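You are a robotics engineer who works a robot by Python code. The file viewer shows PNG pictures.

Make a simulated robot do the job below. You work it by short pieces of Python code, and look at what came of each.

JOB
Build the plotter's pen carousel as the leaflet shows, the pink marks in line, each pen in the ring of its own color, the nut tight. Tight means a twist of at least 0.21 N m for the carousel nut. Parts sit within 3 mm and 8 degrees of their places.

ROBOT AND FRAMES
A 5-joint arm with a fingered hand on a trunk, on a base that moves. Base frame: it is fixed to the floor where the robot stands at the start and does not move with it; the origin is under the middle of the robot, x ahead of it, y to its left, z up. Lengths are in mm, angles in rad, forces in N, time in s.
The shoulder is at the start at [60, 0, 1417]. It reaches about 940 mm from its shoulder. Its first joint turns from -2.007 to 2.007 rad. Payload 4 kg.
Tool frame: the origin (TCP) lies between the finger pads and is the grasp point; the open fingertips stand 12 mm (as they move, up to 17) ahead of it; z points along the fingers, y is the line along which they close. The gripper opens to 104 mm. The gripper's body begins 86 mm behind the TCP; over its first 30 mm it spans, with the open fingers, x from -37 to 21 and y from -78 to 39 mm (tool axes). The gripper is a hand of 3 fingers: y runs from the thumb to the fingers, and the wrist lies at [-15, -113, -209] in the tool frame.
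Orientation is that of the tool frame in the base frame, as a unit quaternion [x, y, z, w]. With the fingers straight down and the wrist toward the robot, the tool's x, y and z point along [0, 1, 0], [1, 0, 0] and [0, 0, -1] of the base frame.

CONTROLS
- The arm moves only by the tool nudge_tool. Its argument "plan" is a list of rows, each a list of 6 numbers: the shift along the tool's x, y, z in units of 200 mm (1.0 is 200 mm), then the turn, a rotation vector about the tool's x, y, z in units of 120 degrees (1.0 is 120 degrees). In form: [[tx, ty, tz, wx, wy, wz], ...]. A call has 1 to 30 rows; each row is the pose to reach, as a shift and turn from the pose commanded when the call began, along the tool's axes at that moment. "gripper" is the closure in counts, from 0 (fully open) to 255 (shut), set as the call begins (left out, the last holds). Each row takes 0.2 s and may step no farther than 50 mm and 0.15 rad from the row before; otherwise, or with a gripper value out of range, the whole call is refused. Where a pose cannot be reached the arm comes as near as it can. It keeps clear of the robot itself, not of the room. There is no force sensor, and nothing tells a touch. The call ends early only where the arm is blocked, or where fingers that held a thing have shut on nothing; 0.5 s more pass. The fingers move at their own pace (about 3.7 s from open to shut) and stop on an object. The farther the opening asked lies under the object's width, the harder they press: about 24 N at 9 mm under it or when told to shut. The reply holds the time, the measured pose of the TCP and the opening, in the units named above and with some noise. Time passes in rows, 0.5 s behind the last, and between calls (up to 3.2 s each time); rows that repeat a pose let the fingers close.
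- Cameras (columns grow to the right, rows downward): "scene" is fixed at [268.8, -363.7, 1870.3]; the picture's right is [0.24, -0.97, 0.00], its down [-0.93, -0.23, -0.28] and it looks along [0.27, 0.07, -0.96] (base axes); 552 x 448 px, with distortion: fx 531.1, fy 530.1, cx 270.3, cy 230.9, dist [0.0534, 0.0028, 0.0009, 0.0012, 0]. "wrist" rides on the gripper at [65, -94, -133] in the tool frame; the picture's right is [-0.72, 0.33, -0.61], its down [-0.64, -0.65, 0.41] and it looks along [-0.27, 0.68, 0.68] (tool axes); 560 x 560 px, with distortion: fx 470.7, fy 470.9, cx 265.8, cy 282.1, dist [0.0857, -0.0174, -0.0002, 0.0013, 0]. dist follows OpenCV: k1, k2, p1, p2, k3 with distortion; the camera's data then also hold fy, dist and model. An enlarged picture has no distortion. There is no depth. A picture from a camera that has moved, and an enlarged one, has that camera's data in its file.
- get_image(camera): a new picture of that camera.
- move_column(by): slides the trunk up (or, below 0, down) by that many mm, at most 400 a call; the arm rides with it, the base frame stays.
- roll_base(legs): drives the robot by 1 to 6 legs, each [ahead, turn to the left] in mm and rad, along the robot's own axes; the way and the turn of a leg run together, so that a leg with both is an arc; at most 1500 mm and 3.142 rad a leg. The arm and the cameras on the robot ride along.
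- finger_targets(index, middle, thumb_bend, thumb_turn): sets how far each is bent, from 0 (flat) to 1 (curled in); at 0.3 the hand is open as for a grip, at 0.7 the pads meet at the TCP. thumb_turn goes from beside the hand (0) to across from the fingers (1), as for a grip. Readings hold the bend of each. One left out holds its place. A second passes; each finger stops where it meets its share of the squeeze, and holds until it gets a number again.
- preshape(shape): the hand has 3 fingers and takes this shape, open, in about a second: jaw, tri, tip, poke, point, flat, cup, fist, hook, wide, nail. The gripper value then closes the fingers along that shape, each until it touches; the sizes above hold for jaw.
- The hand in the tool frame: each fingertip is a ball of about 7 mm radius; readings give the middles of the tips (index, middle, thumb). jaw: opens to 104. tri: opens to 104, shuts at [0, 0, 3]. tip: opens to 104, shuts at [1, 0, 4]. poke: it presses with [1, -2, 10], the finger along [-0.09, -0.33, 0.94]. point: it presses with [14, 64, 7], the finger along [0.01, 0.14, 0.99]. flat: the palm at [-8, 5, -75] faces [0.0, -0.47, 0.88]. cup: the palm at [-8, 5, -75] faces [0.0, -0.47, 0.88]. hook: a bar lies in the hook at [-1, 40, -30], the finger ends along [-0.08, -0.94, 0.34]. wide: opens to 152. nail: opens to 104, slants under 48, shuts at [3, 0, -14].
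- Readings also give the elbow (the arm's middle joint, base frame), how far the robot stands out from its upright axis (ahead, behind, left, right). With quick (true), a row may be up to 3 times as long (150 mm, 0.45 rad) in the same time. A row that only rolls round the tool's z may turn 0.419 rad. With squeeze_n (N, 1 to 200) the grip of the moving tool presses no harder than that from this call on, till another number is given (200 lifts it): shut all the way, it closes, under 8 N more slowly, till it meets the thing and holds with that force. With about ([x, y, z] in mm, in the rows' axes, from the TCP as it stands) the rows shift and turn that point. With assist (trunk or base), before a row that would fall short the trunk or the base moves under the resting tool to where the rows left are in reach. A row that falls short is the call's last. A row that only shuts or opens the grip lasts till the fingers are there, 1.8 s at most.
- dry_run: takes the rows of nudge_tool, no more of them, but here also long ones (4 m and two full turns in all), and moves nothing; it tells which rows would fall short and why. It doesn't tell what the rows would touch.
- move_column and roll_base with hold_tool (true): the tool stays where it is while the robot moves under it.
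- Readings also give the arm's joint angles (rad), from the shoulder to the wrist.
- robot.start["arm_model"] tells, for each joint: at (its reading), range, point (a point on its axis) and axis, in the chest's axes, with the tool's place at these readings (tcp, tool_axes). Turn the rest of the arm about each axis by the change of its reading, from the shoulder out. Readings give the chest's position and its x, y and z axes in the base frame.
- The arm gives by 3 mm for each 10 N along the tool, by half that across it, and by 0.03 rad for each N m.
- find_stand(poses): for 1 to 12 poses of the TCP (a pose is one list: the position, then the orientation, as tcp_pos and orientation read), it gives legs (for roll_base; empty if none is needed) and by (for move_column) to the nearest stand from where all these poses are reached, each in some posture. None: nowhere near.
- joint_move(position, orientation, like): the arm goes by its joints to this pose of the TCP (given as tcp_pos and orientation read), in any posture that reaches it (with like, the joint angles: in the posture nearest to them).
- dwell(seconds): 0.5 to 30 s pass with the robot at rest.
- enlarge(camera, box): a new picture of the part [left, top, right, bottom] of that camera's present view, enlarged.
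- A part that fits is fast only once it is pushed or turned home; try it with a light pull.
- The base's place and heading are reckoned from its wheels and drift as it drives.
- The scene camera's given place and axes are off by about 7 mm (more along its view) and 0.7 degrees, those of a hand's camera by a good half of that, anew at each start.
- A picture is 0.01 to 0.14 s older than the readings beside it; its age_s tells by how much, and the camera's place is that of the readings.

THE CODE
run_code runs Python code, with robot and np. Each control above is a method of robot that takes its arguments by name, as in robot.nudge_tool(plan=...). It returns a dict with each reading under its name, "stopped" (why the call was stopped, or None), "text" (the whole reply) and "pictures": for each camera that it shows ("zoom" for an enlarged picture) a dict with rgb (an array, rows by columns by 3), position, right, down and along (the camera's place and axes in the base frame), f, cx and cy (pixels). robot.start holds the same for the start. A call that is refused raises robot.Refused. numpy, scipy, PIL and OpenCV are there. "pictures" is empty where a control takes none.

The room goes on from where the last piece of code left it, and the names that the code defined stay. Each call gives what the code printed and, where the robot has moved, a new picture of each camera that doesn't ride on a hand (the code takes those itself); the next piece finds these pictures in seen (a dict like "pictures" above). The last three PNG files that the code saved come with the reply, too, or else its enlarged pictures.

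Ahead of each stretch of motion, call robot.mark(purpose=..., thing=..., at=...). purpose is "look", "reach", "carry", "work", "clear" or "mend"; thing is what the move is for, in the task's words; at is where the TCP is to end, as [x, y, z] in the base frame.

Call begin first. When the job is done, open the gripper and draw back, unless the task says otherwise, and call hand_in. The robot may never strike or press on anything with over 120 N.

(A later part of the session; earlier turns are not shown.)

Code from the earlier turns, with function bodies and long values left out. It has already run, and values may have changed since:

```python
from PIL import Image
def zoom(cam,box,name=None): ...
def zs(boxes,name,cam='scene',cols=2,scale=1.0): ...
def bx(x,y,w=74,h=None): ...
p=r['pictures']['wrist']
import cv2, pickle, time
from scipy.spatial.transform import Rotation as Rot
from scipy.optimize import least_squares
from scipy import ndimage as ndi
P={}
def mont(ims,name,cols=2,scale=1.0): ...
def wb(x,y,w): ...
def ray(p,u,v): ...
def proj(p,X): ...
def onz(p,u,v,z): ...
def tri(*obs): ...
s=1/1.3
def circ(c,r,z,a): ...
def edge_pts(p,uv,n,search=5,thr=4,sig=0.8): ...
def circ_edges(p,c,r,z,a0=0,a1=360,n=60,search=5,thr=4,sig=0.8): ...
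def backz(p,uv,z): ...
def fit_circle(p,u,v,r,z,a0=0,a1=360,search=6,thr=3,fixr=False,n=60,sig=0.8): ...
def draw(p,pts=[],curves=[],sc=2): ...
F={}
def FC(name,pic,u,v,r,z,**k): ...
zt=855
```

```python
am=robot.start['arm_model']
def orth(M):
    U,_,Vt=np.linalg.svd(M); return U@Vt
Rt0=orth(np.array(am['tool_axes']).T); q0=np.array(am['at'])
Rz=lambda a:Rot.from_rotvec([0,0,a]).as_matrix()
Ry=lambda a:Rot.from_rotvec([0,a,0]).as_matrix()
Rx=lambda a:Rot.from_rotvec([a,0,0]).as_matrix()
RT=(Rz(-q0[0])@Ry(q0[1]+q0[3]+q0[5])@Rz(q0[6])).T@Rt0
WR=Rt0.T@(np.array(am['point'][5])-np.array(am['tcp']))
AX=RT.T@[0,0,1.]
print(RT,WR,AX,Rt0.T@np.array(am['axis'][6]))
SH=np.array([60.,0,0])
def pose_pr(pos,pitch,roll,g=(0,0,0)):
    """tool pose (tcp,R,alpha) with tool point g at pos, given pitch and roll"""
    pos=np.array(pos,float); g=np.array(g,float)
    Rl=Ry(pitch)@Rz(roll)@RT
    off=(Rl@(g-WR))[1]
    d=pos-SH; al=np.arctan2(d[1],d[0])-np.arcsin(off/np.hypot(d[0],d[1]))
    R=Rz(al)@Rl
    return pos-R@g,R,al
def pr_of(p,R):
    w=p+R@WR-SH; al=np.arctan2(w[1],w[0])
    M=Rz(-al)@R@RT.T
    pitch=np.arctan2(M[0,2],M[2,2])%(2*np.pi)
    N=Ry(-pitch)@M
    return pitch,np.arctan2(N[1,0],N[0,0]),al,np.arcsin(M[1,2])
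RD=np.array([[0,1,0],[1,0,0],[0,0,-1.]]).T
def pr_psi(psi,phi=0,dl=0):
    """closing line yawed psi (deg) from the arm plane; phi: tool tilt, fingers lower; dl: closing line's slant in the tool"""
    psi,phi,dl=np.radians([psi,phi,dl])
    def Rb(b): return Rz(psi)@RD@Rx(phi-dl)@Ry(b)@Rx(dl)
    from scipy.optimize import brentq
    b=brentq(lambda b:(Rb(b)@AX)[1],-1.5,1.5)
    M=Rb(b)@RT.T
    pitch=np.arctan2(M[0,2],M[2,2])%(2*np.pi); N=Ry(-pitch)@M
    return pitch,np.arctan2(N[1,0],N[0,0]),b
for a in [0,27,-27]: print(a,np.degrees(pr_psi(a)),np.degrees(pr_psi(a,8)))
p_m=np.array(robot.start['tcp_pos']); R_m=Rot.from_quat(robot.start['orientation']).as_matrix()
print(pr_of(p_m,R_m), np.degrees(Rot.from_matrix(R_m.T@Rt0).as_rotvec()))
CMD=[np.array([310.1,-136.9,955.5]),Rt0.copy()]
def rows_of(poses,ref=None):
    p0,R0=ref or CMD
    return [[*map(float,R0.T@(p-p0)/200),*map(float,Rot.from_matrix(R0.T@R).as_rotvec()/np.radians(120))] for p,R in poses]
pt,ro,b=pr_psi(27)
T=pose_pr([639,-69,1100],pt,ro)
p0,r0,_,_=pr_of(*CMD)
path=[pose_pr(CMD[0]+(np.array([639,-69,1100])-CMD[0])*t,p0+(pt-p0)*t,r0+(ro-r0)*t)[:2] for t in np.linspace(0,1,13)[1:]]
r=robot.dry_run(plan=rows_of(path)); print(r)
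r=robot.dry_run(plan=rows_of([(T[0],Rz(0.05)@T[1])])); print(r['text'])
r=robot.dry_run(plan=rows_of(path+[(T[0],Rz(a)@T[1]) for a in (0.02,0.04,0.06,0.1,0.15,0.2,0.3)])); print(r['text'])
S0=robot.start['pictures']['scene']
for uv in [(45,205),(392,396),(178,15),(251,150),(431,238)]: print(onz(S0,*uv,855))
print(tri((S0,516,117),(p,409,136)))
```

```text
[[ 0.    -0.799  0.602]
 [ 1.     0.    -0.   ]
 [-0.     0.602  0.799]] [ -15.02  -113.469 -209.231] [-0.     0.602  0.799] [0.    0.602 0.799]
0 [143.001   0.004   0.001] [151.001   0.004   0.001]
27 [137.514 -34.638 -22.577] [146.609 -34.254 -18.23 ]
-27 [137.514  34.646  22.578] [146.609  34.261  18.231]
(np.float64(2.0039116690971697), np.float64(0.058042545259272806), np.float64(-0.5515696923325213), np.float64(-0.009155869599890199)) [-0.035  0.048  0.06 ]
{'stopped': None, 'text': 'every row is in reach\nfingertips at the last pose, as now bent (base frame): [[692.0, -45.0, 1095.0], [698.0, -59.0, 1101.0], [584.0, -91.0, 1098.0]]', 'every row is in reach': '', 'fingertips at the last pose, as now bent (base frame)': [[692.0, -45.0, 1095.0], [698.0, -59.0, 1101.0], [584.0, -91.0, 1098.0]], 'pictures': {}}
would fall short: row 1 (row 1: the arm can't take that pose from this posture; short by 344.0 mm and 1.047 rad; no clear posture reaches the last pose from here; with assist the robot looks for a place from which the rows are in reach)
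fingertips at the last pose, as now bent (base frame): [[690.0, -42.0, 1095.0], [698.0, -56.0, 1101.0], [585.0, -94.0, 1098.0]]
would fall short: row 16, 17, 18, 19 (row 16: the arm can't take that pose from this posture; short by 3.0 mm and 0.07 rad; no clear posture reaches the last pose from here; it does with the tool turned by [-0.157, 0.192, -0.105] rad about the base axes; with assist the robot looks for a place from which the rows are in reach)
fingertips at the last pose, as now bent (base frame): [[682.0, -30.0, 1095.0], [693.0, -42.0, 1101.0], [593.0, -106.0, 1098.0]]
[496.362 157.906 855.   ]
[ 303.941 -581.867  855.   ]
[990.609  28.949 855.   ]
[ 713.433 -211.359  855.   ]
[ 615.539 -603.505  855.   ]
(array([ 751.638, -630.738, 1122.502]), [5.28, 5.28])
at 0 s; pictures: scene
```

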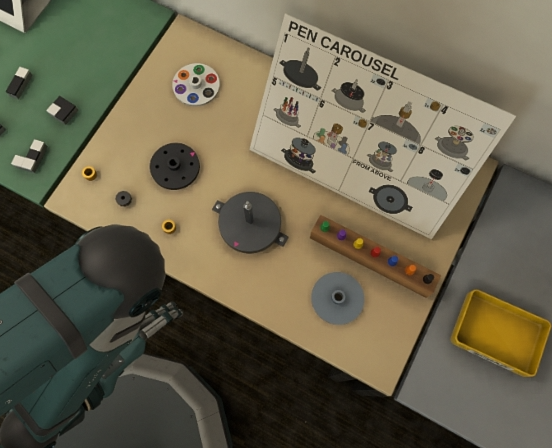

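```python
FK='fingertips at the last pose, as now bent (base frame)'
tips0=np.array(robot.start['fingertips'])
print(T[0]+tips0@T[1].T)
for d in ([0,0,0],[2000,0,0],[0,2000,0],[0,0,2000]):
    r=robot.dry_run(plan=rows_of([(CMD[0]+d,CMD[1])]))
    print(np.array(r[FK])-(CMD[0]+d+tips0@CMD[1].T))
w0=P['w0_base']
CR=R_m.T@orth(np.stack([w0['right'],w0['down'],w0['along']],1)); CT=R_m.T@(w0['position']-p_m)
print(CR,CT)
P['w0']=p
def simcam(pose):
    pp,R=pose[:2]; M=R@CR
    d=dict(P['w0']); d.update(position=pp+R@CT,right=M[:,0],down=M[:,1],along=M[:,2]); return d
pts=dict(black=[639,-69,870],white=[831,-59,865],shaft=[562,-244,980],base=[562,-244,872],sp1=[580,91,870],sp2=[510,-97,870],nut=[545,8,870])
for pos,psi in [([480,-100,1040],0),([480,-100,1040],14),([639,-69,1100],27),([639,-69,930],27)]:
    pt_,ro_,_=pr_psi(psi)
    c=simcam(pose_pr(pos,pt_-(0.2 if pos[0]<500 else 0),ro_))
    print(pos,{k:proj(c,v)[0].round().tolist() for k,v in pts.items()})
print(proj(P['w0'],p_m+tips0@R_m.T), proj(P['w0'],p_m))
```

```text
[[ 691.669  -44.634 1094.041]
 [ 697.619  -58.209 1100.63 ]
 [ 584.069  -90.255 1097.7  ]]
[[ 0.176  0.192  1.41 ]
 [-0.231 -1.051 -0.463]
 [-0.885 -1.006  0.19 ]]
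[[ 0.176  0.192  1.41 ]
 [-0.231 -1.051 -0.463]
 [-0.885 -1.006  0.19 ]]
Traceback (most recent call last):
  File "code8", line 6, in <module>
    r=robot.dry_run(plan=rows_of([(CMD[0]+d,CMD[1])]))
Refused: 8.32806795005704 is not a number from -7.5 to 7.5
at 0 s; pictures: scene
```

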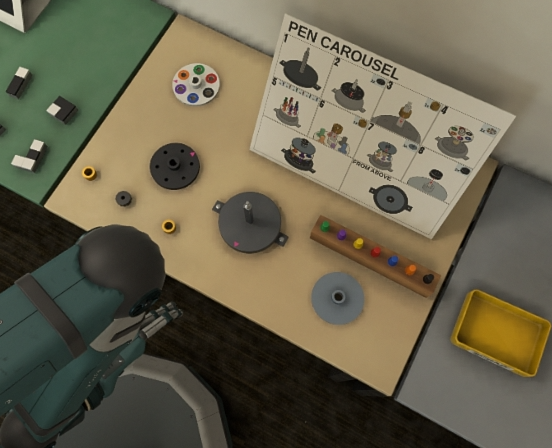

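```python
rng=np.random.default_rng(0)
def sync(n=14,L=900,verbose=True,apply=True):
    """commanded pose and fingertips (tool frame) from the planner's predicted fingertips"""
    global TIPS
    obs=[]
    for i in range(n):
        t=rng.uniform(-L,L,3); w=rng.normal(size=3); w*=rng.uniform(1.5,3)/np.linalg.norm(w)
        r=robot.dry_run(plan=[[*map(float,t/200),*map(float,w/np.radians(120))]])
        obs.append((t,Rot.from_rotvec(w).as_matrix(),np.array(r[FK])))
    def f(x):
        R=CMD[1]@Rot.from_rotvec(x[3:6]).as_matrix(); tp=x[6:].reshape(3,3)
        return np.concatenate([(CMD[0]+x[:3]+(t+tp@M.T)@R.T-o).ravel() for t,M,o in obs])
    sol=least_squares(f,np.r_[np.zeros(6),tips0.ravel()]); x=sol.x
    TIPS=x[6:].reshape(3,3)
    if verbose: print('sync d',x[:3],np.degrees(x[3:6]),'rms',round(sol.fun.std(),2),'tips',TIPS.round(1).tolist())
    if apply: CMD[0]=CMD[0]+x[:3]; CMD[1]=CMD[1]@Rot.from_rotvec(x[3:6]).as_matrix()
    return TIPS
t0=time.time(); sync(); print(time.time()-t0)
w0=P['w0_base']
CR=R_m.T@orth(np.stack([w0['right'],w0['down'],w0['along']],1)); CT=R_m.T@(w0['position']-p_m)
print(CR,CT)
P['w0']=robot.get_image(camera='wrist')['pictures']['wrist']
def simcam(pose):
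    pp,R=pose[:2]; M=R@CR
    d=dict(P['w0']); d.update(position=pp+R@CT,right=M[:,0],down=M[:,1],along=M[:,2]); return d
pts=dict(black=[639,-69,870],white=[831,-59,865],shaft=[562,-244,980],base=[562,-244,872],sp1=[580,91,870],sp2=[510,-97,870],nut=[545,8,870])
for pos,psi in [([480,-100,1040],0),([480,-100,1040],14),([639,-69,1100],27),([639,-69,930],27)]:
    pt_,ro_,_=pr_psi(psi)
    c=simcam(pose_pr(pos,pt_-(0.2 if pos[0]<500 else 0),ro_))
    print(pos,{k:proj(c,v)[0].round().tolist() for k,v in pts.items()})
print(proj(P['w0'],p_m+TIPS@R_m.T), proj(P['w0'],p_m))
```

```text
sync d [ 0.113 -0.453  0.051] [0.003 0.007 0.005] rms 0.26 tips [[6.0, 58.0, 3.1], [-10.9, 59.1, 3.9], [0.1, -59.2, 1.9]]
7.2769386768341064
[[-0.721 -0.64  -0.268]
 [ 0.325 -0.652  0.685]
 [-0.613  0.407  0.678]] [  62.785  -94.447 -132.578]
[480, -100, 1040] {'black': [78.0, 276.0], 'white': [118.0, 143.0], 'shaft': [356.0, 388.0], 'base': [254.0, 443.0], 'sp1': [-280.0, 202.0], 'sp2': [59.0, 453.0], 'nut': [-116.0, 331.0]}
[480, -100, 1040] {'black': [91.0, 254.0], 'white': [164.0, 152.0], 'shaft': [325.0, 444.0], 'base': [205.0, 474.0], 'sp1': [-204.0, 75.0], 'sp2': [16.0, 416.0], 'nut': [-103.0, 241.0]}
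[639, -69, 1100] {'black': [-67.0, 387.0], 'white': [141.0, 269.0], 'shaft': [45.0, 857.0], 'base': [-81.0, 761.0], 'sp1': [-411.0, 116.0], 'sp2': [-407.0, 639.0], 'nut': [-424.0, 342.0]}
[639, -69, 930] {'black': [135.0, 376.0], 'white': [298.0, 238.0], 'shaft': [486.0, 1190.0], 'base': [153.0, 944.0], 'sp1': [-296.0, -105.0], 'sp2': [-269.0, 837.0], 'nut': [-301.0, 286.0]}
[[281.993 264.301]
 [307.731 287.574]
 [171.844 544.632]] [[251.242 371.559]]
at 0 s; pictures: scene
```

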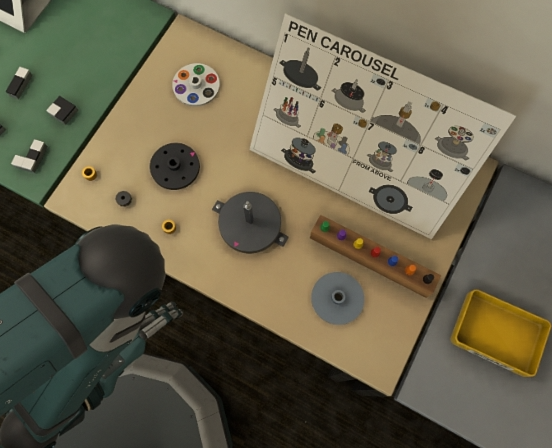

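```python
LOG=[]
def meas(r): return np.array(r['tcp_pos']),Rot.from_quat(r['orientation']).as_matrix()
def report(r):
    global LAST
    LAST=r; pm,Rm=meas(r)
    LOG.append(dict(r={k:v for k,v in r.items() if k!='pictures'},cmd=[CMD[0].copy(),CMD[1].copy()]))
    print('t',r['clock'],'stopped',r['stopped'],'tcp',pm,'err',pm-CMD[0],'rot',np.degrees(Rot.from_matrix(Rm@CMD[1].T).as_rotvec()),'open',r['opening'],'bend',r['bend'],'tips',r['fingertips'],'chest',r['chest position'])
def run(poses,**kw):
    assert len(poses)<=30,len(poses)
    r=robot.nudge_tool(plan=rows_of(poses),**kw)
    CMD[0],CMD[1]=poses[-1][0].copy(),poses[-1][1].copy()
    if r['stopped'] or 'short' in r['text']:
        print(r['text']); sync()
    report(r); return r
def state(g=(0,0,0)):
    pt,ro,al,_=pr_of(*CMD); return np.r_[CMD[0]+CMD[1]@np.array(g,float),pt,ro]
def plan(wps,g=(0,0,0),step=38,astep=0.12,blend=25,nmin=2,ease=True):
    W=[state(g)]+[np.array(w,float) for w in wps]
    sc=np.array([1,1,1,step/astep,step/astep])
    D=[W[0]]
    for i in range(1,len(W)-1):
        a,b,c=W[i-1],W[i],W[i+1]
        la=np.linalg.norm((b-a)*sc); lc=np.linalg.norm((c-b)*sc)
        s0=b+(a-b)*min(.5,blend/max(la,1e-6)); s1=b+(c-b)*min(.5,blend/max(lc,1e-6))
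        for t in np.linspace(0,1,9): D.append((1-t)**2*s0+2*t*(1-t)*b+t*t*s1)
    D.append(W[-1]); D=np.array(D)
    L=np.r_[0,np.cumsum(np.linalg.norm(np.diff(D,axis=0)*sc,axis=1))]
    n=nmin
    while True:
        w=np.ones(n)
        if ease:
            for k,e in enumerate([.35,.7]):
                if k<n: w[k]=min(w[k],e); w[-1-k]=min(w[-1-k],e)
        if L[-1]/w.sum()<=step: break
        n+=1
    ss=np.cumsum(w)/w.sum()*L[-1]
    X=np.stack([np.interp(ss,L,D[:,k]) for k in range(5)],1)
    return [pose_pr(x[:3],x[3],x[4],g)[:2] for x in X]
def grip(mm): return int(round(255*(1-mm/104)))
def wpic(name):
    p=robot.get_image(camera='wrist')['pictures']['wrist']; p['cmd']=[CMD[0].copy(),CMD[1].copy()]; p['log']=len(LOG)-1; P[name]=p; return p
P['w0']['cmd']=[CMD[0].copy(),CMD[1].copy()]
report(robot.start)
robot.mark(purpose='reach',thing='black carousel disc',at=[639,-69,882])
pt_,ro_,_=pr_psi(8)
r=run(plan([[480,-100,1040,pt_-0.22,ro_]]),gripper=grip(70))
print(r['text'], r['pictures'].keys())
p=wpic('w1'); mont([p['rgb']],'a.png',cols=1,scale=2)
sync(apply=False)
print(CMD[1].T@(p['position']-CMD[0]), meas(r)[1].T@(p['position']-meas(r)[0]))
```

```text
t 0.0 stopped None tcp [ 310.1 -136.4  955.7] err [-0.113  0.953  0.149] rot [-0.049  0.069  0.033] open 103.4 bend [0.3, 0.3, 0.3, 0.97] tips [[5.9, 57.9, 4.0], [-10.3, 58.6, 3.6], [0.7, -58.9, 2.2]] chest [1.1, 0.6, 1418.0]
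t 2.0 stopped None tcp [ 477.4  -99.6 1041.3] err [-2.6  0.4  1.3] rot [ 0.165  0.22  -0.066] open 70.0 bend [0.43, 0.43, 0.43, 0.99] tips [[6.3, 41.2, 3.3], [-11.4, 42.0, 3.8], [0.2, -41.8, 2.9]] chest [1.2, 0.8, 1418.0]
clock: 2.0
tcp_pos: [477.4, -99.6, 1041.3]
orientation: [0.745, 0.656, 0.021, 0.124]
opening: 70.0
shape: jaw
bend: [0.43, 0.43, 0.43, 0.99]
fingertips: [[6.3, 41.2, 3.3], [-11.4, 42.0, 3.8], [0.2, -41.8, 2.9]]
joint angles: [0.255, 0.976, 0.0, 2.347, 0.0, -1.052, -0.173]
elbow: [351.9, -78.6, 1579.8]
joints allow a turn about the tool's z of: [0.0, 0.0]
trunk travel left (down, up): [-930.0, 60.0]
robot x, y, heading: [0.6, 0.5, -0.003]
stands out: [541.0, 286.0, 326.0, 326.0]
chest position: [1.2, 0.8, 1418.0]
chest axes: [[1.0, 0.0, 0.0], [0.0, 1.0, -0.0001], [0.0, 0.0001, 1.0]] dict_keys([])
sync d [ 0.036 -0.035  0.078] [-0.    -0.003 -0.01 ] rms 0.26 tips [[6.1, 42.0, 4.1], [-10.9, 42.0, 3.8], [-0.1, -42.0, 3.0]]
[  63.616  -95.371 -134.001] [  63.941  -93.724 -131.626]
at 2 s; pictures: scene, a.png
```

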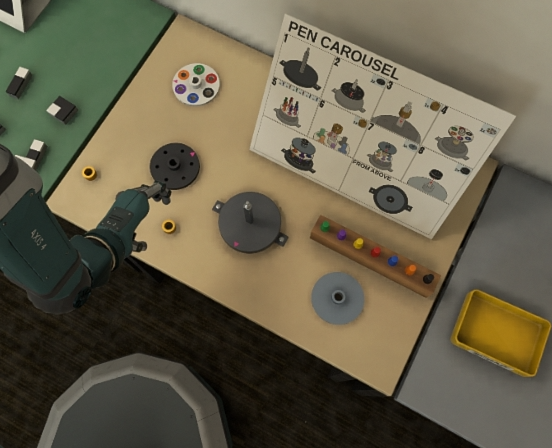

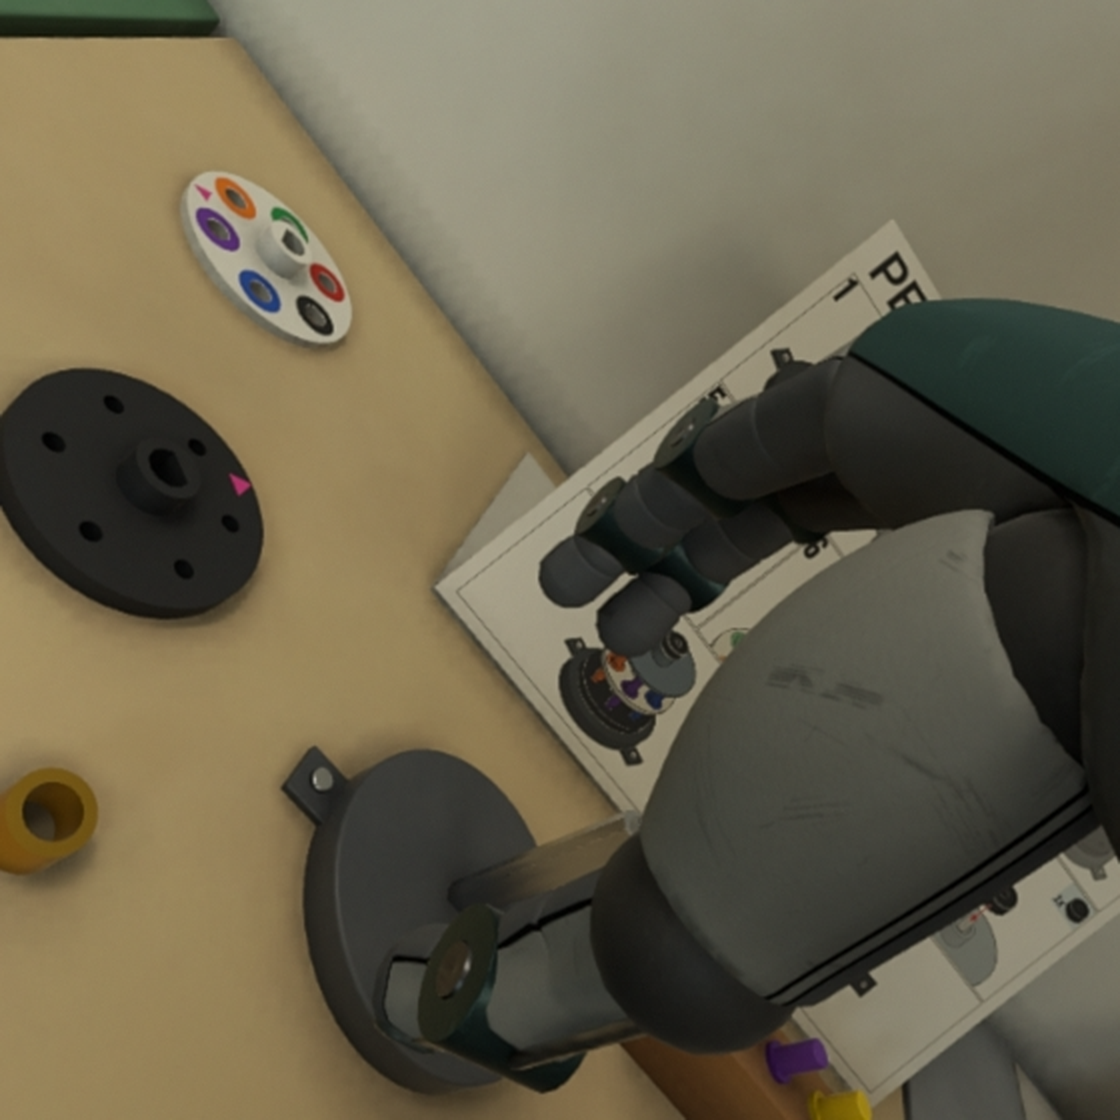

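```python
def wz(name,box):
    box=list(box); w=box[2]-box[0]
    dx=max(0,-box[0])-max(0,box[2]-560); dy=max(0,-box[1])-max(0,box[3]-560)
    p=zoom('wrist',[float(box[0]+dx),float(box[1]+dy),float(box[2]+dx),float(box[3]+dy)]); p['cmd']=[CMD[0].copy(),CMD[1].copy()]; p['log']=len(LOG)-1; P[name]=p; return p
def camrel(p):
    M=orth(np.stack([p['right'],p['down'],p['along']],1)); c=p['cmd']
    return c[1].T@(p['position']-c[0]), np.degrees(Rot.from_matrix(c[1].T@M@CR.T).as_rotvec())
print(camrel(P['w0']),camrel(P['w1']))
p=wpic('w1'); print(camrel(p))
wz('w1_black',wb(70,245,140)); wz('w1_white',wb(133,130,105)); wz('w1_sp',wb(50,405,100)); wz('w1_base',wb(230,440,200)); wz('w1_fing',wb(300,290,180)); wz('w1_pen',wb(410,515,93))
print(camrel(P['w1_pen']))
P['s1_hand']=zoom('scene',bx(148,218,100))
mont([P[k]['rgb'] for k in ['w1_black','w1_white','w1_sp','w1_base']],'a.png')
mont([P[k]['rgb'] for k in ['w1_fing','w1_pen','s1_hand']],'b.png')
print(robot.get_image(camera='wrist').keys())
```

```text
(array([  63.542,  -94.938, -132.963]), array([ 0.032, -0.055, -0.065])) (array([  63.616,  -95.371, -134.001]), array([ 0.339, -0.025,  0.081]))
(array([  63.616,  -95.371, -134.001]), array([ 0.339, -0.025,  0.081]))
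(array([  63.616,  -95.371, -134.001]), array([ 0.339, -0.025,  0.081]))
dict_keys(['stopped', 'text', 'taken', 'pictures'])
at 2 s; pictures: a.png, b.png
```

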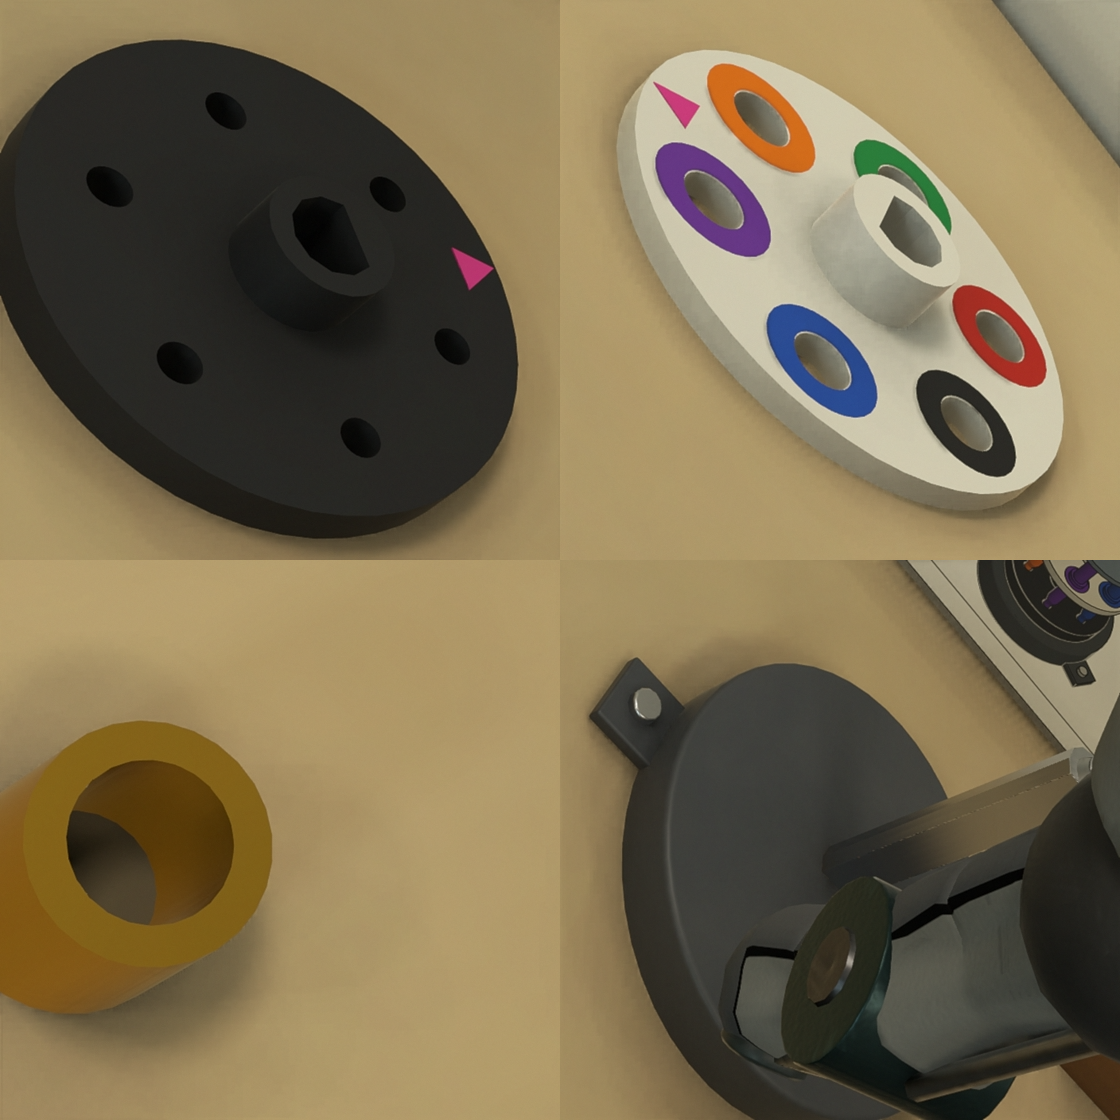

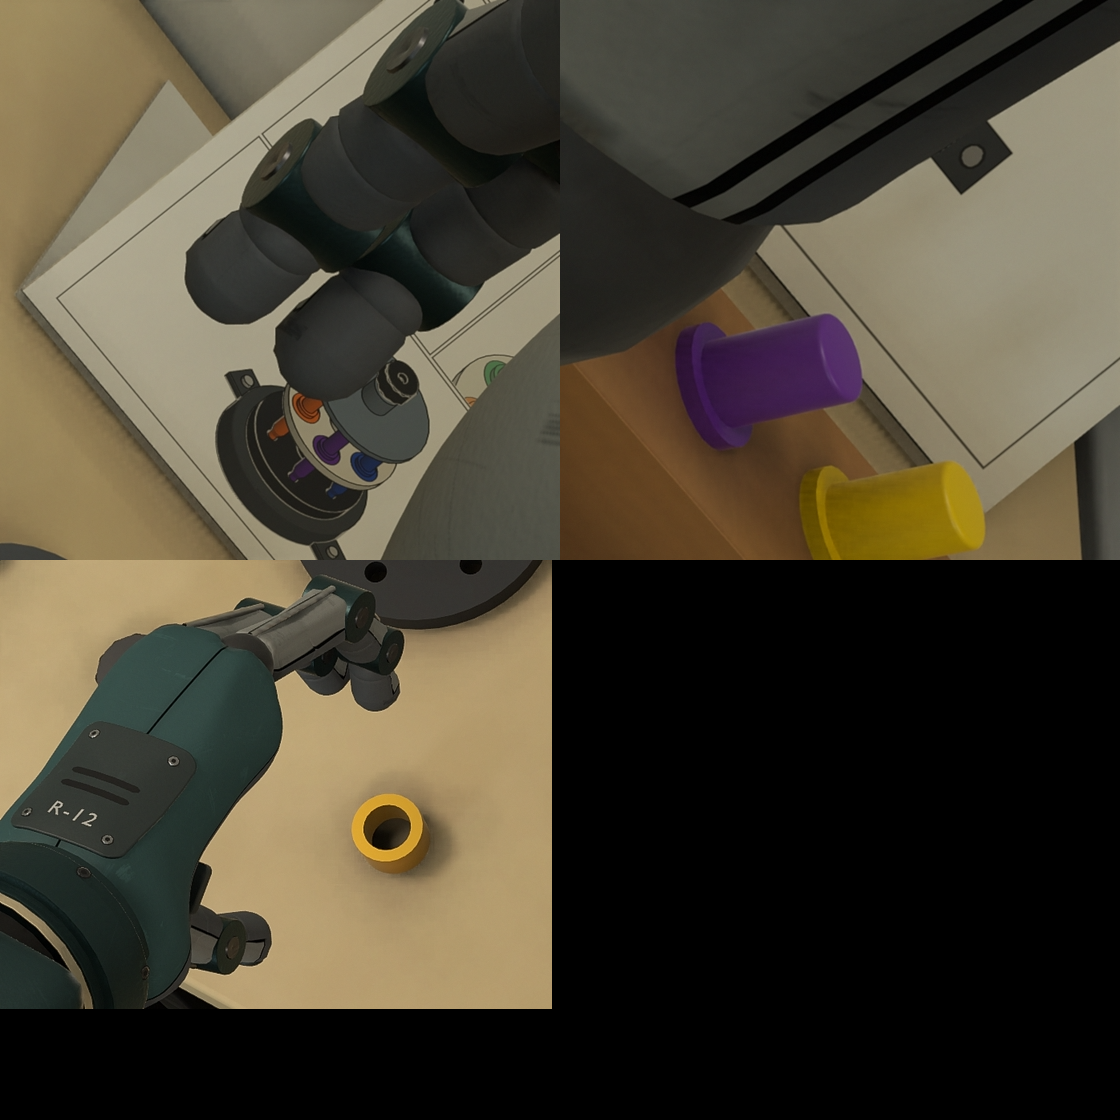

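```python
for k in ['w0','w0_base','w0_tip','w0_fing','w0_cov']: P[k]['cmd']=P['w0']['cmd']; P[k]['log']=0
OBS={}
def addc(name,pic,u,v,r,z,**k):
    f=FC(name,pic,u,v,r,z,**k); OBS[(pic,name)]=(proj(P[pic],[*f['c'],z])[0],0.4); return f
for (pic,name),f in list(F.items()):
    if name[:2] in('kh','wr') or name in('whub','s2i','s1i','nh','cbore'):
        OBS[(pic,name)]=(proj(P[pic],[*f['c'],f['z']])[0],0.3)
for n,(u,v) in dict(kh0=(387,194),kh1=(225,110),kh2=(109,186),kh3=(180,362),kh4=(360,438),kh5=(452,346)).items(): addc(n,'w1_black',u,v,4.08,863,thr=1.5,search=4)
for n,(u,v) in dict(wr0=(713,199),wr1=(822,360),wr2=(966,423),wr3=(1000,335),wr5=(761,118)).items(): addc(n,'w1_white',u-560,v,12.2,861,search=4)
addc('s2i','w1_sp',150,842-560,8.4,871,search=4,thr=2)
addc('scL','s_base',113*s,183*s,4.3,863,search=2.5); addc('scR','s_base',607*s,439*s,4.3,863,search=2.5)
addc('scL','w1_base',647-560,703-560,4.3,863,search=2.5)
def pink(p,box=None):
    a=p['rgb'].astype(float); m=np.clip(((a[...,0]+a[...,2])/2-a[...,1]),0,None)*((a[...,0]>a[...,2]*1.15)&(a[...,2]>a[...,1]*1.12))
    lab,n=ndi.label(m>0.5*np.percentile(m[m>20],80)); k=1+np.argmax(ndi.sum(m,lab,range(1,n+1)))
    ys,xs=np.nonzero(lab==k); return np.array([xs.mean(),ys.mean()])
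for pic,n in [('s_base','bmark'),('w0_base','bmark'),('s_black','kmark'),('w1_black','kmark'),('s_white','wmark'),('w1_white','wmark')]:
    OBS[(pic,n)]=(pink(P[pic]),0.5); print(pic,n,OBS[(pic,n)][0])
def fit_ball(p,u,v,r,a0,a1,search=5,thr=2,fixr=False):
    c=np.array([u,v],float)
    for sr in (search,3):
        a=np.radians(np.linspace(a0,a1,40)); nn=np.stack([np.cos(a),-np.sin(a)],1)
        e,_=edge_pts(p,c+r*nn,nn,sr,thr)
        D=np.array([ray(p,*q)[1] for q in e])
        def f(x): return (np.arccos(D@ray(p,x[0],x[1])[1])*p['f']-x[2])
        so=least_squares(f,[*c,r],loss='soft_l1'); c=so.x[:2]; r=np.median(np.linalg.norm(e-c,axis=1))
    return c,so.x[2]/p['f'],e
EB={}
def addb(pic,i,log,u,v,r,a0,a1):
    c,ar,e=fit_ball(P[pic],u,v,r,a0,a1); OBS[(pic,('tip',log,i))]=(c,2.0); EB.setdefault(pic,[]).extend([e,c])
    X=LOG[log]['cmd'][0]+LOG[log]['cmd'][1]@TP[log][i]; print(pic,i,c,'radius',ar*np.linalg.norm(X-P[pic]['position']))
TP={0:np.array([[6.05,58.0,3.3],[-10.9,59.1,3.9],[0,-59.2,2]]),1:np.array([[6.1,41.8,3.8],[-11,42,3.8],[0,-42,3]])}
addb('w0_fing',0,0,268,255,52,150,290); addb('w0_fing',1,0,366,348,52,150,300)
addb('w1_fing',0,1,234,274,50,140,300); addb('w1_fing',1,1,325,348,52,150,290)
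addb('s1_hand',1,1,376,128,23,190,350); addb('s1_hand',0,1,325,112,23,220,330); addb('s1_hand',2,1,246,376,25,-20,120)
mont([draw(P[k],EB[k],sc=1) for k in EB]+[draw(P['w1_white'],[f['e'] for (pk,n),f in F.items() if pk=='w1_white'],sc=1)],'a.png')
P['s_lf1']=zoom('scene',bx(285,140,80)); P['s_lf2']=zoom('scene',bx(410,212,80))
mont([P['s_lf1']['rgb'],P['s_lf2']['rgb']],'b.png')
```

```text
w1_black kh0 [693.657 -63.358] 4.3 z 863 rms 0.02 60
w1_black kh1 [681.407 -28.756] 4.3 z 863 rms 0.02 60
w1_black kh2 [645.373 -21.787] 4.3 z 863 rms 0.02 60
w1_black kh3 [621.542 -49.374] 4.31 z 863 rms 0.02 60
w1_black kh4 [633.737 -84.004] 4.32 z 863 rms 0.03 60
w1_black kh5 [669.828 -91.011] 4.31 z 863 rms 0.03 60
w1_white wr0 [837.235 -14.677] 12.84 z 861 rms 0.07 60
w1_white wr1 [822.545 -47.812] 12.85 z 861 rms 0.07 60
w1_white wr2 [844.208 -77.488] 12.85 z 861 rms 0.06 60
w1_white wr3 [880.605 -73.973] 12.86 z 861 rms 0.07 60
w1_white wr5 [873.551 -11.15 ] 12.85 z 861 rms 0.07 60
w1_sp s2i [521.523 -85.202] 8.78 z 871 rms 0.02 60
s_base scL [ 575.793 -180.159] 4.4 z 863 rms 0.14 60
s_base scR [ 540.401 -319.191] 4.52 z 863 rms 0.06 60
w1_base scL [ 590.038 -171.32 ] 4.78 z 863 rms 0.16 57
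s_base bmark [192.3   368.081]
w0_base bmark [318.459 418.959]
s_black kmark [404.709 140.669]
w1_black kmark [471.047 267.87 ]
s_white wmark [125.914 202.364]
w1_white wmark [118.978 104.791]
w0_fing 0 [274.937 247.344] radius 7.161015986475755
w0_fing 1 [371.435 340.245] radius 7.235882050227099
w1_fing 0 [236.236 272.013] radius 7.1856796388361515
w1_fing 1 [327.014 347.325] radius 7.480692834973059
s1_hand 1 [374.995 126.996] radius 7.096638254145745
s1_hand 0 [325.973 112.897] radius 6.561676778624813
s1_hand 2 [242.401 378.427] radius 8.390508853088127
at 2 s; pictures: a.png, b.png
```

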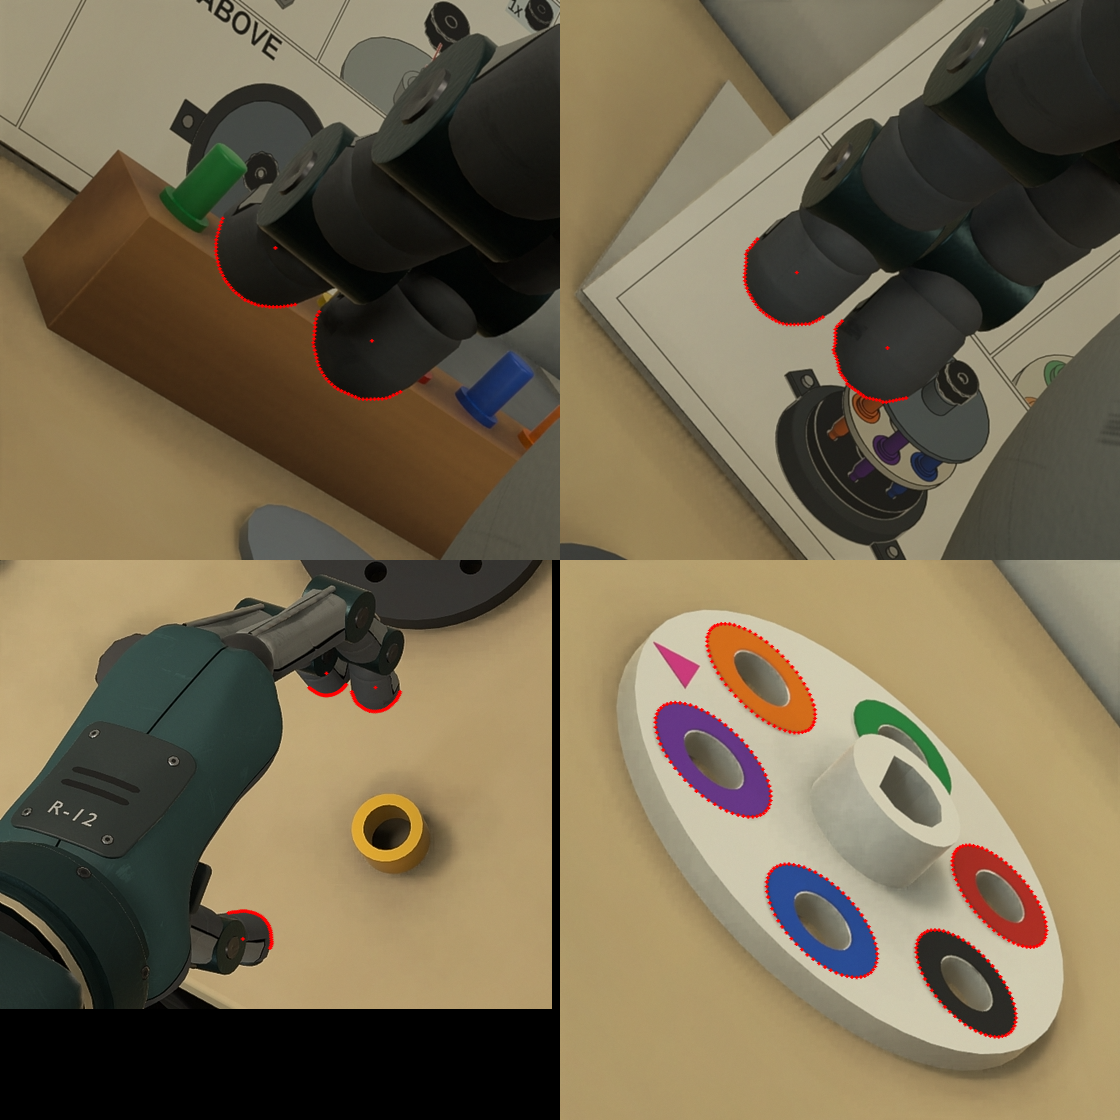

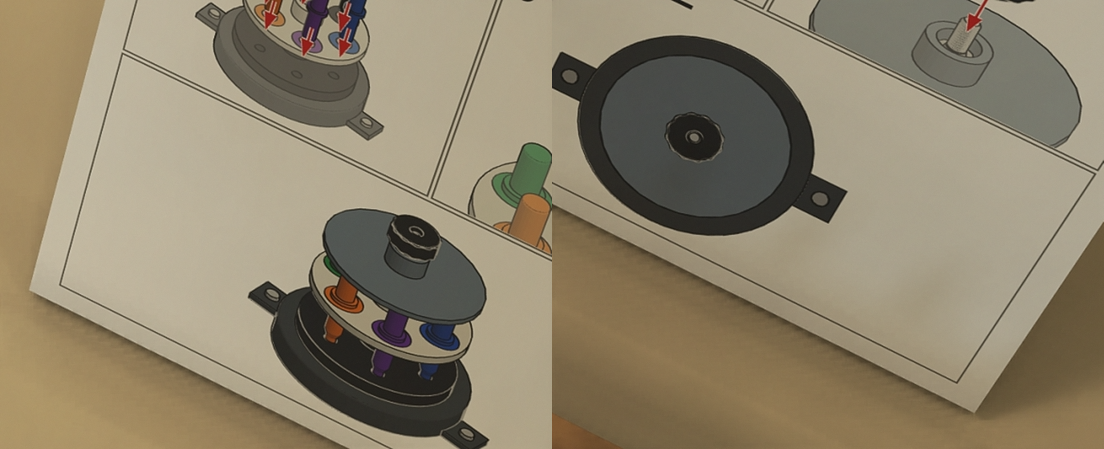

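```python
def man(n,sig,**d):
    for k,v in d.items(): OBS[(k,n)]=(np.array(v,float),sig)
man('lfLL',1,s_lf1=(61,285),w1_fing=(57.5,298),w0_base=(116,68))
man('lfLR',1,s_lf2=(405,382),w1_pen=(424,467))
man('lf3',1,s_lf1=(272,294),w1_fing=(247,381),w0_base=(299,96))
man('lf4',1,s_lf2=(268.5,199),w1_pen=(413,156.5))
man('lf5',1,s_lf2=(17.5,76),w0_fing=(188,121))
man('lf6',1,s_lf2=(142.5,136.5),w0_fing=(260,173))
man('lf7',1.5,s_lf1=(416,231),w0_tip=(218,55),w1_fing=(402,379))
man('scL',1.5,w0_base=(75,229)); man('scR',2,w0_base=(466,457))
man('stud',2,s_base=(336*s,158*s),w0_tip=(430,68))
man('pgreen',2,s_pen1=(189*s,749*s-448),w0_fing=(233,157))
man('pblue',2,s_pen2=(988*s-552,811*s-448),w0_fing=(520,365))
man('ppurple',2,s_pen1=(340*s,826*s-448),w1_pen=(280,358))
man('rkT',1.5,s_pen1=(57*s,817*s-448),w0_fing=(149,220))
man('rkB',1.5,s_pen1=(42*s,877*s-448),w0_fing=(48,327))
# model: name -> (value, prior sigma)
CT0=np.array([64.,-94.3,-132.6])
PAR=dict(sr=np.zeros(3),st=np.zeros(3),wr=np.zeros(3),wt=np.zeros(3),zt=np.array([865.]),Rp=np.array([34.8]),
  K=np.array([639,-69,np.radians(-41)]),W=np.array([831,-59,np.radians(95.8)]),sp1=np.array([580,91.]),sp2=np.array([510,-97.]),nut=np.array([545,8.]),cov=np.array([454,-450.]))
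PRI=dict(sr=np.radians(.55),st=6.,wr=np.radians(.35),wt=3.5)
def hexpt(D,i,z,Rp): a=D[2]+np.radians(30+60*i); return np.array([D[0]+Rp*np.cos(a),D[1]+Rp*np.sin(a),z])
def toolpose(log,V=None):
    V=V or PAR; L=LOG[log]; pm,Rm=meas(L['r']); pc,Rc=L['cmd']
    p0=(pm+pc)/2; R0=orth(Rm+Rc)
    d=V.get(('pose',log))
    if d is None: return p0,R0
    return p0+d[:3],Rot.from_rotvec(d[3:]).as_matrix()@R0
def model(n,V):
    zt=V['zt'][0]
    if isinstance(n,tuple) and n[0]=='tip':
        pp,R=toolpose(n[1],V); return pp+R@TP[n[1]][n[2]]
    if n in V: return V[n]
    if n[:2]=='kh': return hexpt(V['K'+n[3:]],int(n[2]),zt+8,V['Rp'][0])
    if n[:2]=='wr': return hexpt(V['W'+n[3:]],int(n[2]),zt+6.2,V['Rp'][0])
    if n=='whub': return np.r_[V['W'][:2],zt+20]
    if n=='s1i': return np.r_[V['sp1'],zt+16]
    if n=='s2i': return np.r_[V['sp2'],zt+16]
    if n=='nh': return np.r_[V['nut'],zt+14]
    if n=='cbore': return np.r_[V['cov'],zt+18]
    return None
SR0=orth(np.stack([S0['right'],S0['down'],S0['along']],1))
def cam(p,V=None):
    V=V or PAR
    if isinstance(p,str): p=P[p]
    d=dict(p)
    if 'cmd' in p:
        pp,R=toolpose(p['log'],V); M=R@CR@Rot.from_rotvec(V['wr']).as_matrix(); pos=pp+R@(CT0+V['wt'])
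    else:
        M=SR0@Rot.from_rotvec(V['sr']).as_matrix(); pos=S0['position']+V['st']
    d.update(position=pos,right=M[:,0],down=M[:,1],along=M[:,2]); return d
def BA(verbose=True,psig=(0.7,0.003)):
    for (pic,n) in OBS:
        if 'cmd' in P[pic] and ('pose',P[pic]['log']) not in PAR: PAR[('pose',P[pic]['log'])]=np.zeros(6)
        if isinstance(n,tuple) and ('pose',n[1]) not in PAR: PAR[('pose',n[1])]=np.zeros(6)
        if model(n,PAR) is None:
            PAR[n]=tri(*[(cam(pc),*o[0]) for (pc,m),o in OBS.items() if m==n])[0]
    for k in PAR:
        if isinstance(k,tuple): PRI[k]=np.array([psig[0]]*3+[psig[1]]*3)
    keys=list(PAR); sz=[len(PAR[k]) for k in keys]; off=np.r_[0,np.cumsum(sz)]
    un=lambda x:{k:x[off[i]:off[i+1]] for i,k in enumerate(keys)}
    bypic={}
    for (pic,n),o in OBS.items(): bypic.setdefault(pic,[]).append((n,o))
    def f(x):
        V=un(x); out=[]
        for pic,l in bypic.items():
            uv=proj(cam(pic,V),np.array([model(n,V) for n,o in l]))
            out.append(((uv-np.array([o[0] for n,o in l]))/np.array([o[1] for n,o in l])[:,None]).ravel())
        out+= [V[k]/PRI[k] for k in PRI]
        return np.concatenate(out)
    so=least_squares(f,np.concatenate([PAR[k] for k in keys]),loss='soft_l1',f_scale=3,x_scale='jac')
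    PAR.update(un(so.x)); sd=un(np.sqrt(np.diag(np.linalg.pinv(so.jac.T@so.jac))))
    i=0
    for pic,l in bypic.items():
        for n,o in l:
            e=so.fun[i:i+2]; i+=2
            if np.linalg.norm(e)>2.2: print('  res',pic,n,e*o[1])
    print('cost',so.cost,len(so.fun))
    if verbose:
        for k in keys:
            if isinstance(k,str) and k.startswith('lf'): continue
            m=np.ones(len(PAR[k]))
            if k in('sr','wr'): m*=57.3
            elif isinstance(k,tuple): m[3:]=57.3
            elif k[0] in 'KW': m[2]=57.2958
            print(k,PAR[k]*m,'+-',(sd[k]*m).round(2))
BA()
```

```text
Traceback (most recent call last):
  File "code13", line 88, in <module>
    BA()
    ~~^^
  File "code13", line 57, in BA
    if model(n,PAR) is None:
       ~~~~~^^^^^^^
  File "code13", line 35, in model
    if n[:2]=='kh': return hexpt(V['K'+n[3:]],int(n[2]),zt+8,V['Rp'][0])
                                 ~^^^^^^^^^^^
KeyError: 'Kb'
at 2 s; pictures: none, as the robot has not moved
```

```python
del OBS[('s_black','khub')]
BA()
```

```text
Traceback (most recent call last):
  File "code14", line 2, in <module>
    BA()
    ~~^^
  File "code13", line 57, in BA
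    if model(n,PAR) is None:
       ~~~~~^^^^^^^
  File "code13", line 36, in model
    if n[:2]=='wr': return hexpt(V['W'+n[3:]],int(n[2]),zt+6.2,V['Rp'][0])
                                 ~^^^^^^^^^^^
KeyError: 'Wm'
at 2 s; pictures: none, as the robot has not moved
```

```python
del OBS[('s_white','wrim')]
BA()
```

```text
res s_sp2 s2i [-6.042  1.06 ]
  res w1_black kh0 [-1.406  0.6  ]
  res w1_black kh1 [-1.345  0.355]
  res w1_black kh5 [-0.84   0.435]
  res w1_white wr1 [ 1.164 -0.354]
  res w1_sp s2i [ 0.982 -0.35 ]
cost 109.74588342998027 176
sr [ 0.853 -0.337 -0.011] +- [0.09 0.12 0.22]
st [-6.435 -2.003 17.18 ] +- [2.   1.89 3.61]
wr [ 0.048 -0.226  0.22 ] +- [0.18 0.16 0.15]
wt [0.922 1.255 8.138] +- [0.75 0.67 0.65]
zt [853.582] +- [1.02]
Rp [35.818] +- [0.15]
K [655.599 -53.391 -40.902] +- [1.26 1.03 0.23]
W [854.253 -41.702  95.661] +- [2.02 1.68 0.23]
sp1 [594.31  111.564] +- [1.39 1.25]
sp2 [522.093 -81.633] +- [0.86 0.73]
nut [558.416  25.327] +- [1.1  0.96]
cov [ 464.888 -444.028] +- [1.46 1.53]
('pose', 1) [-0.316  0.117 -0.143  0.012 -0.042 -0.101] +- [0.64 0.61 0.64 0.13 0.13 0.13]
scL [ 591.014 -167.169  858.744] +- [1.04 0.88 1.02]
scR [ 554.11  -310.267  859.208] +- [1.2  1.13 1.27]
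bmark [ 519.11  -224.958  869.22 ] +- [0.93 0.85 0.89]
('pose', 0) [ 0.402 -0.09  -0.026  0.049 -0.009  0.076] +- [0.64 0.61 0.64 0.14 0.13 0.12]
kmark [689.278 -82.702 862.341] +- [1.37 1.12 1.03]
wmark [850.027   2.884 859.512] +- [2.05 1.7  1.05]
stud [ 572.278 -238.587  976.176] +- [1.18 1.01 0.71]
pgreen [ 585.107 -388.279  922.331] +- [1.5  1.47 1.15]
pblue [ 549.583 -527.093  921.703] +- [1.82 1.94 1.47]
ppurple [ 576.414 -422.938  921.382] +- [1.59 1.6  1.04]
rkT [ 571.097 -364.636  897.353] +- [1.38 1.35 1.08]
rkB [ 570.978 -364.095  852.281] +- [1.4  1.37 1.22]
at 2 s; pictures: none, as the robot has not moved
```

```python
PAR.update(hs=np.array([16.]),hw=np.array([6.2,20]),hk=np.array([8.,22]),fs=np.zeros(1),fw=np.zeros(1))
NOM=dict(hs=np.array([16.]),hw=np.array([6.2,20]),hk=np.array([8.,22]))
for k in NOM: PAR[k]=PAR[k]*0; PRI[k]=0.5
PRI['fs']=0.01; PRI['fw']=0.01
def model(n,V):
    zt=V['zt'][0]; H=lambda k,i=0: zt+NOM[k][i]+V[k][i]
    if isinstance(n,tuple) and n[0]=='tip':
        pp,R=toolpose(n[1],V); return pp+R@TP[n[1]][n[2]]
    if n in V: return V[n]
    if n=='khub': return np.r_[V['K'][:2],H('hk',1)]
    if n[:2]=='kh': return hexpt(V['K'+n[3:]],int(n[2]),H('hk'),V['Rp'][0])
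    if n[:2]=='wr': return hexpt(V['W'+n[3:]],int(n[2]),H('hw'),V['Rp'][0])
    if n=='whub': return np.r_[V['W'][:2],H('hw',1)]
    if n=='s1i': return np.r_[V['sp1'],H('hs')]
    if n=='s2i': return np.r_[V['sp2'],H('hs')]
    if n=='s1b': return np.r_[V['sp1'],zt]
    if n=='s2b': return np.r_[V['sp2'],zt]
    if n=='nh': return np.r_[V['nut'],zt+14]
    if n=='cbore': return np.r_[V['cov'],zt+18]
    return None
_cam0=cam
def cam(p,V=None):
    V=V or PAR; d=_cam0(p,V); k=1+(V['fw'][0] if 'cmd' in d else V['fs'][0])
    d['f']=d['f']*k
    if 'fy' in d: d['fy']=d['fy']*k
    return d
for pic,name in [('s_black','khub'),('s_sp1','s1b'),('s_sp2','s2b')]:
    f=F[(pic,name)]; OBS[(pic,name)]=(proj(P[pic],[*f['c'],f['z']])[0],0.6)
BA()
f=fit_circle(P['s1_hand'],387,827-560,8.4,871,search=3); print(f['c'],F[('s_sp2','s2i')]['c'])
f=fit_circle(P['s_sp2'],778*s-552,124*s,4.2,869,search=3); print(f['c'],F[('s_sp1','nh')]['c'])
```

```text
cost 22.482062637588566 189
sr [ 0.647 -0.314  0.071] +- [0.1  0.12 0.22]
st [-0.233  1.021  4.002] +- [2.56 1.96 4.84]
wr [-0.166 -0.416  0.126] +- [0.18 0.17 0.15]
wt [0.799 2.26  7.665] +- [0.77 0.8  0.76]
zt [851.237] +- [1.09]
Rp [35.761] +- [0.16]
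K [654.352 -53.304 -40.953] +- [1.26 1.04 0.23]
W [853.556 -41.516  95.601] +- [2.11 1.69 0.23]
sp1 [594.126 112.19 ] +- [1.38 1.33]
sp2 [522.36  -82.214] +- [0.84 0.73]
nut [558.078  25.943] +- [1.09 1.01]
cov [ 464.13  -442.989] +- [1.47 1.59]
('pose', 1) [-0.46   0.088 -0.143  0.054  0.054 -0.064] +- [0.65 0.61 0.64 0.13 0.13 0.12]
scL [ 589.705 -166.899  858.267] +- [1.03 0.87 1.07]
scR [ 552.877 -309.554  858.516] +- [1.19 1.16 1.3 ]
bmark [ 518.022 -224.421  868.876] +- [0.93 0.85 0.93]
('pose', 0) [ 0.463 -0.102  0.089  0.017 -0.014  0.03 ] +- [0.65 0.61 0.64 0.14 0.13 0.12]
kmark [688.143 -82.565 861.059] +- [1.38 1.12 1.1 ]
wmark [849.296   3.074 856.986] +- [2.14 1.72 1.17]
stud [ 571.334 -238.131  975.303] +- [1.18 1.01 0.74]
pgreen [ 583.952 -387.359  921.229] +- [1.51 1.51 1.18]
pblue [ 548.437 -525.786  920.465] +- [1.84 2.   1.49]
ppurple [ 575.116 -421.832  921.029] +- [1.6  1.64 1.07]
rkT [ 569.917 -363.783  896.41 ] +- [1.39 1.38 1.12]
rkB [ 569.689 -363.295  851.391] +- [1.4  1.42 1.26]
hs [-0.336] +- [0.24]
hw [-0.305 -0.499] +- [0.3  0.32]
hk [1.566 1.025] +- [0.22 0.39]
fs [-0.011] +- [0.01]
fw [-0.001] +- [0.]
[510.45 -97.22] [510.431 -97.228]
[545.078   8.003] [545.042   7.964]
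at 2 s; pictures: none, as the robot has not moved
```

```python
A360=np.linspace(0,2*np.pi,100)
def disc_curves(c,z0,t,h,R=51.9,rh=12.9):
    return [circ(c,R,z0,A360),circ(c,R,z0+t,A360),circ(c,rh,z0+t,A360),circ(c,rh,z0+h,A360)]
zt=PAR['zt'][0]
ims=[draw(cam('w1_black'),curves=disc_curves(PAR['K'],zt,9.5,23),sc=1.3),draw(cam('s_black'),curves=disc_curves(PAR['K'],zt,9.5,23),sc=1.3),
draw(cam('w1_white'),curves=disc_curves(PAR['W'],zt,5.8,19.5),sc=1.3),draw(cam('w1_sp'),curves=disc_curves(PAR['sp2'],zt,15.7,0,12.9,8.6),sc=1.3)]
mont(ims,'a.png')
```

```text
at 2 s; pictures: a.png
```

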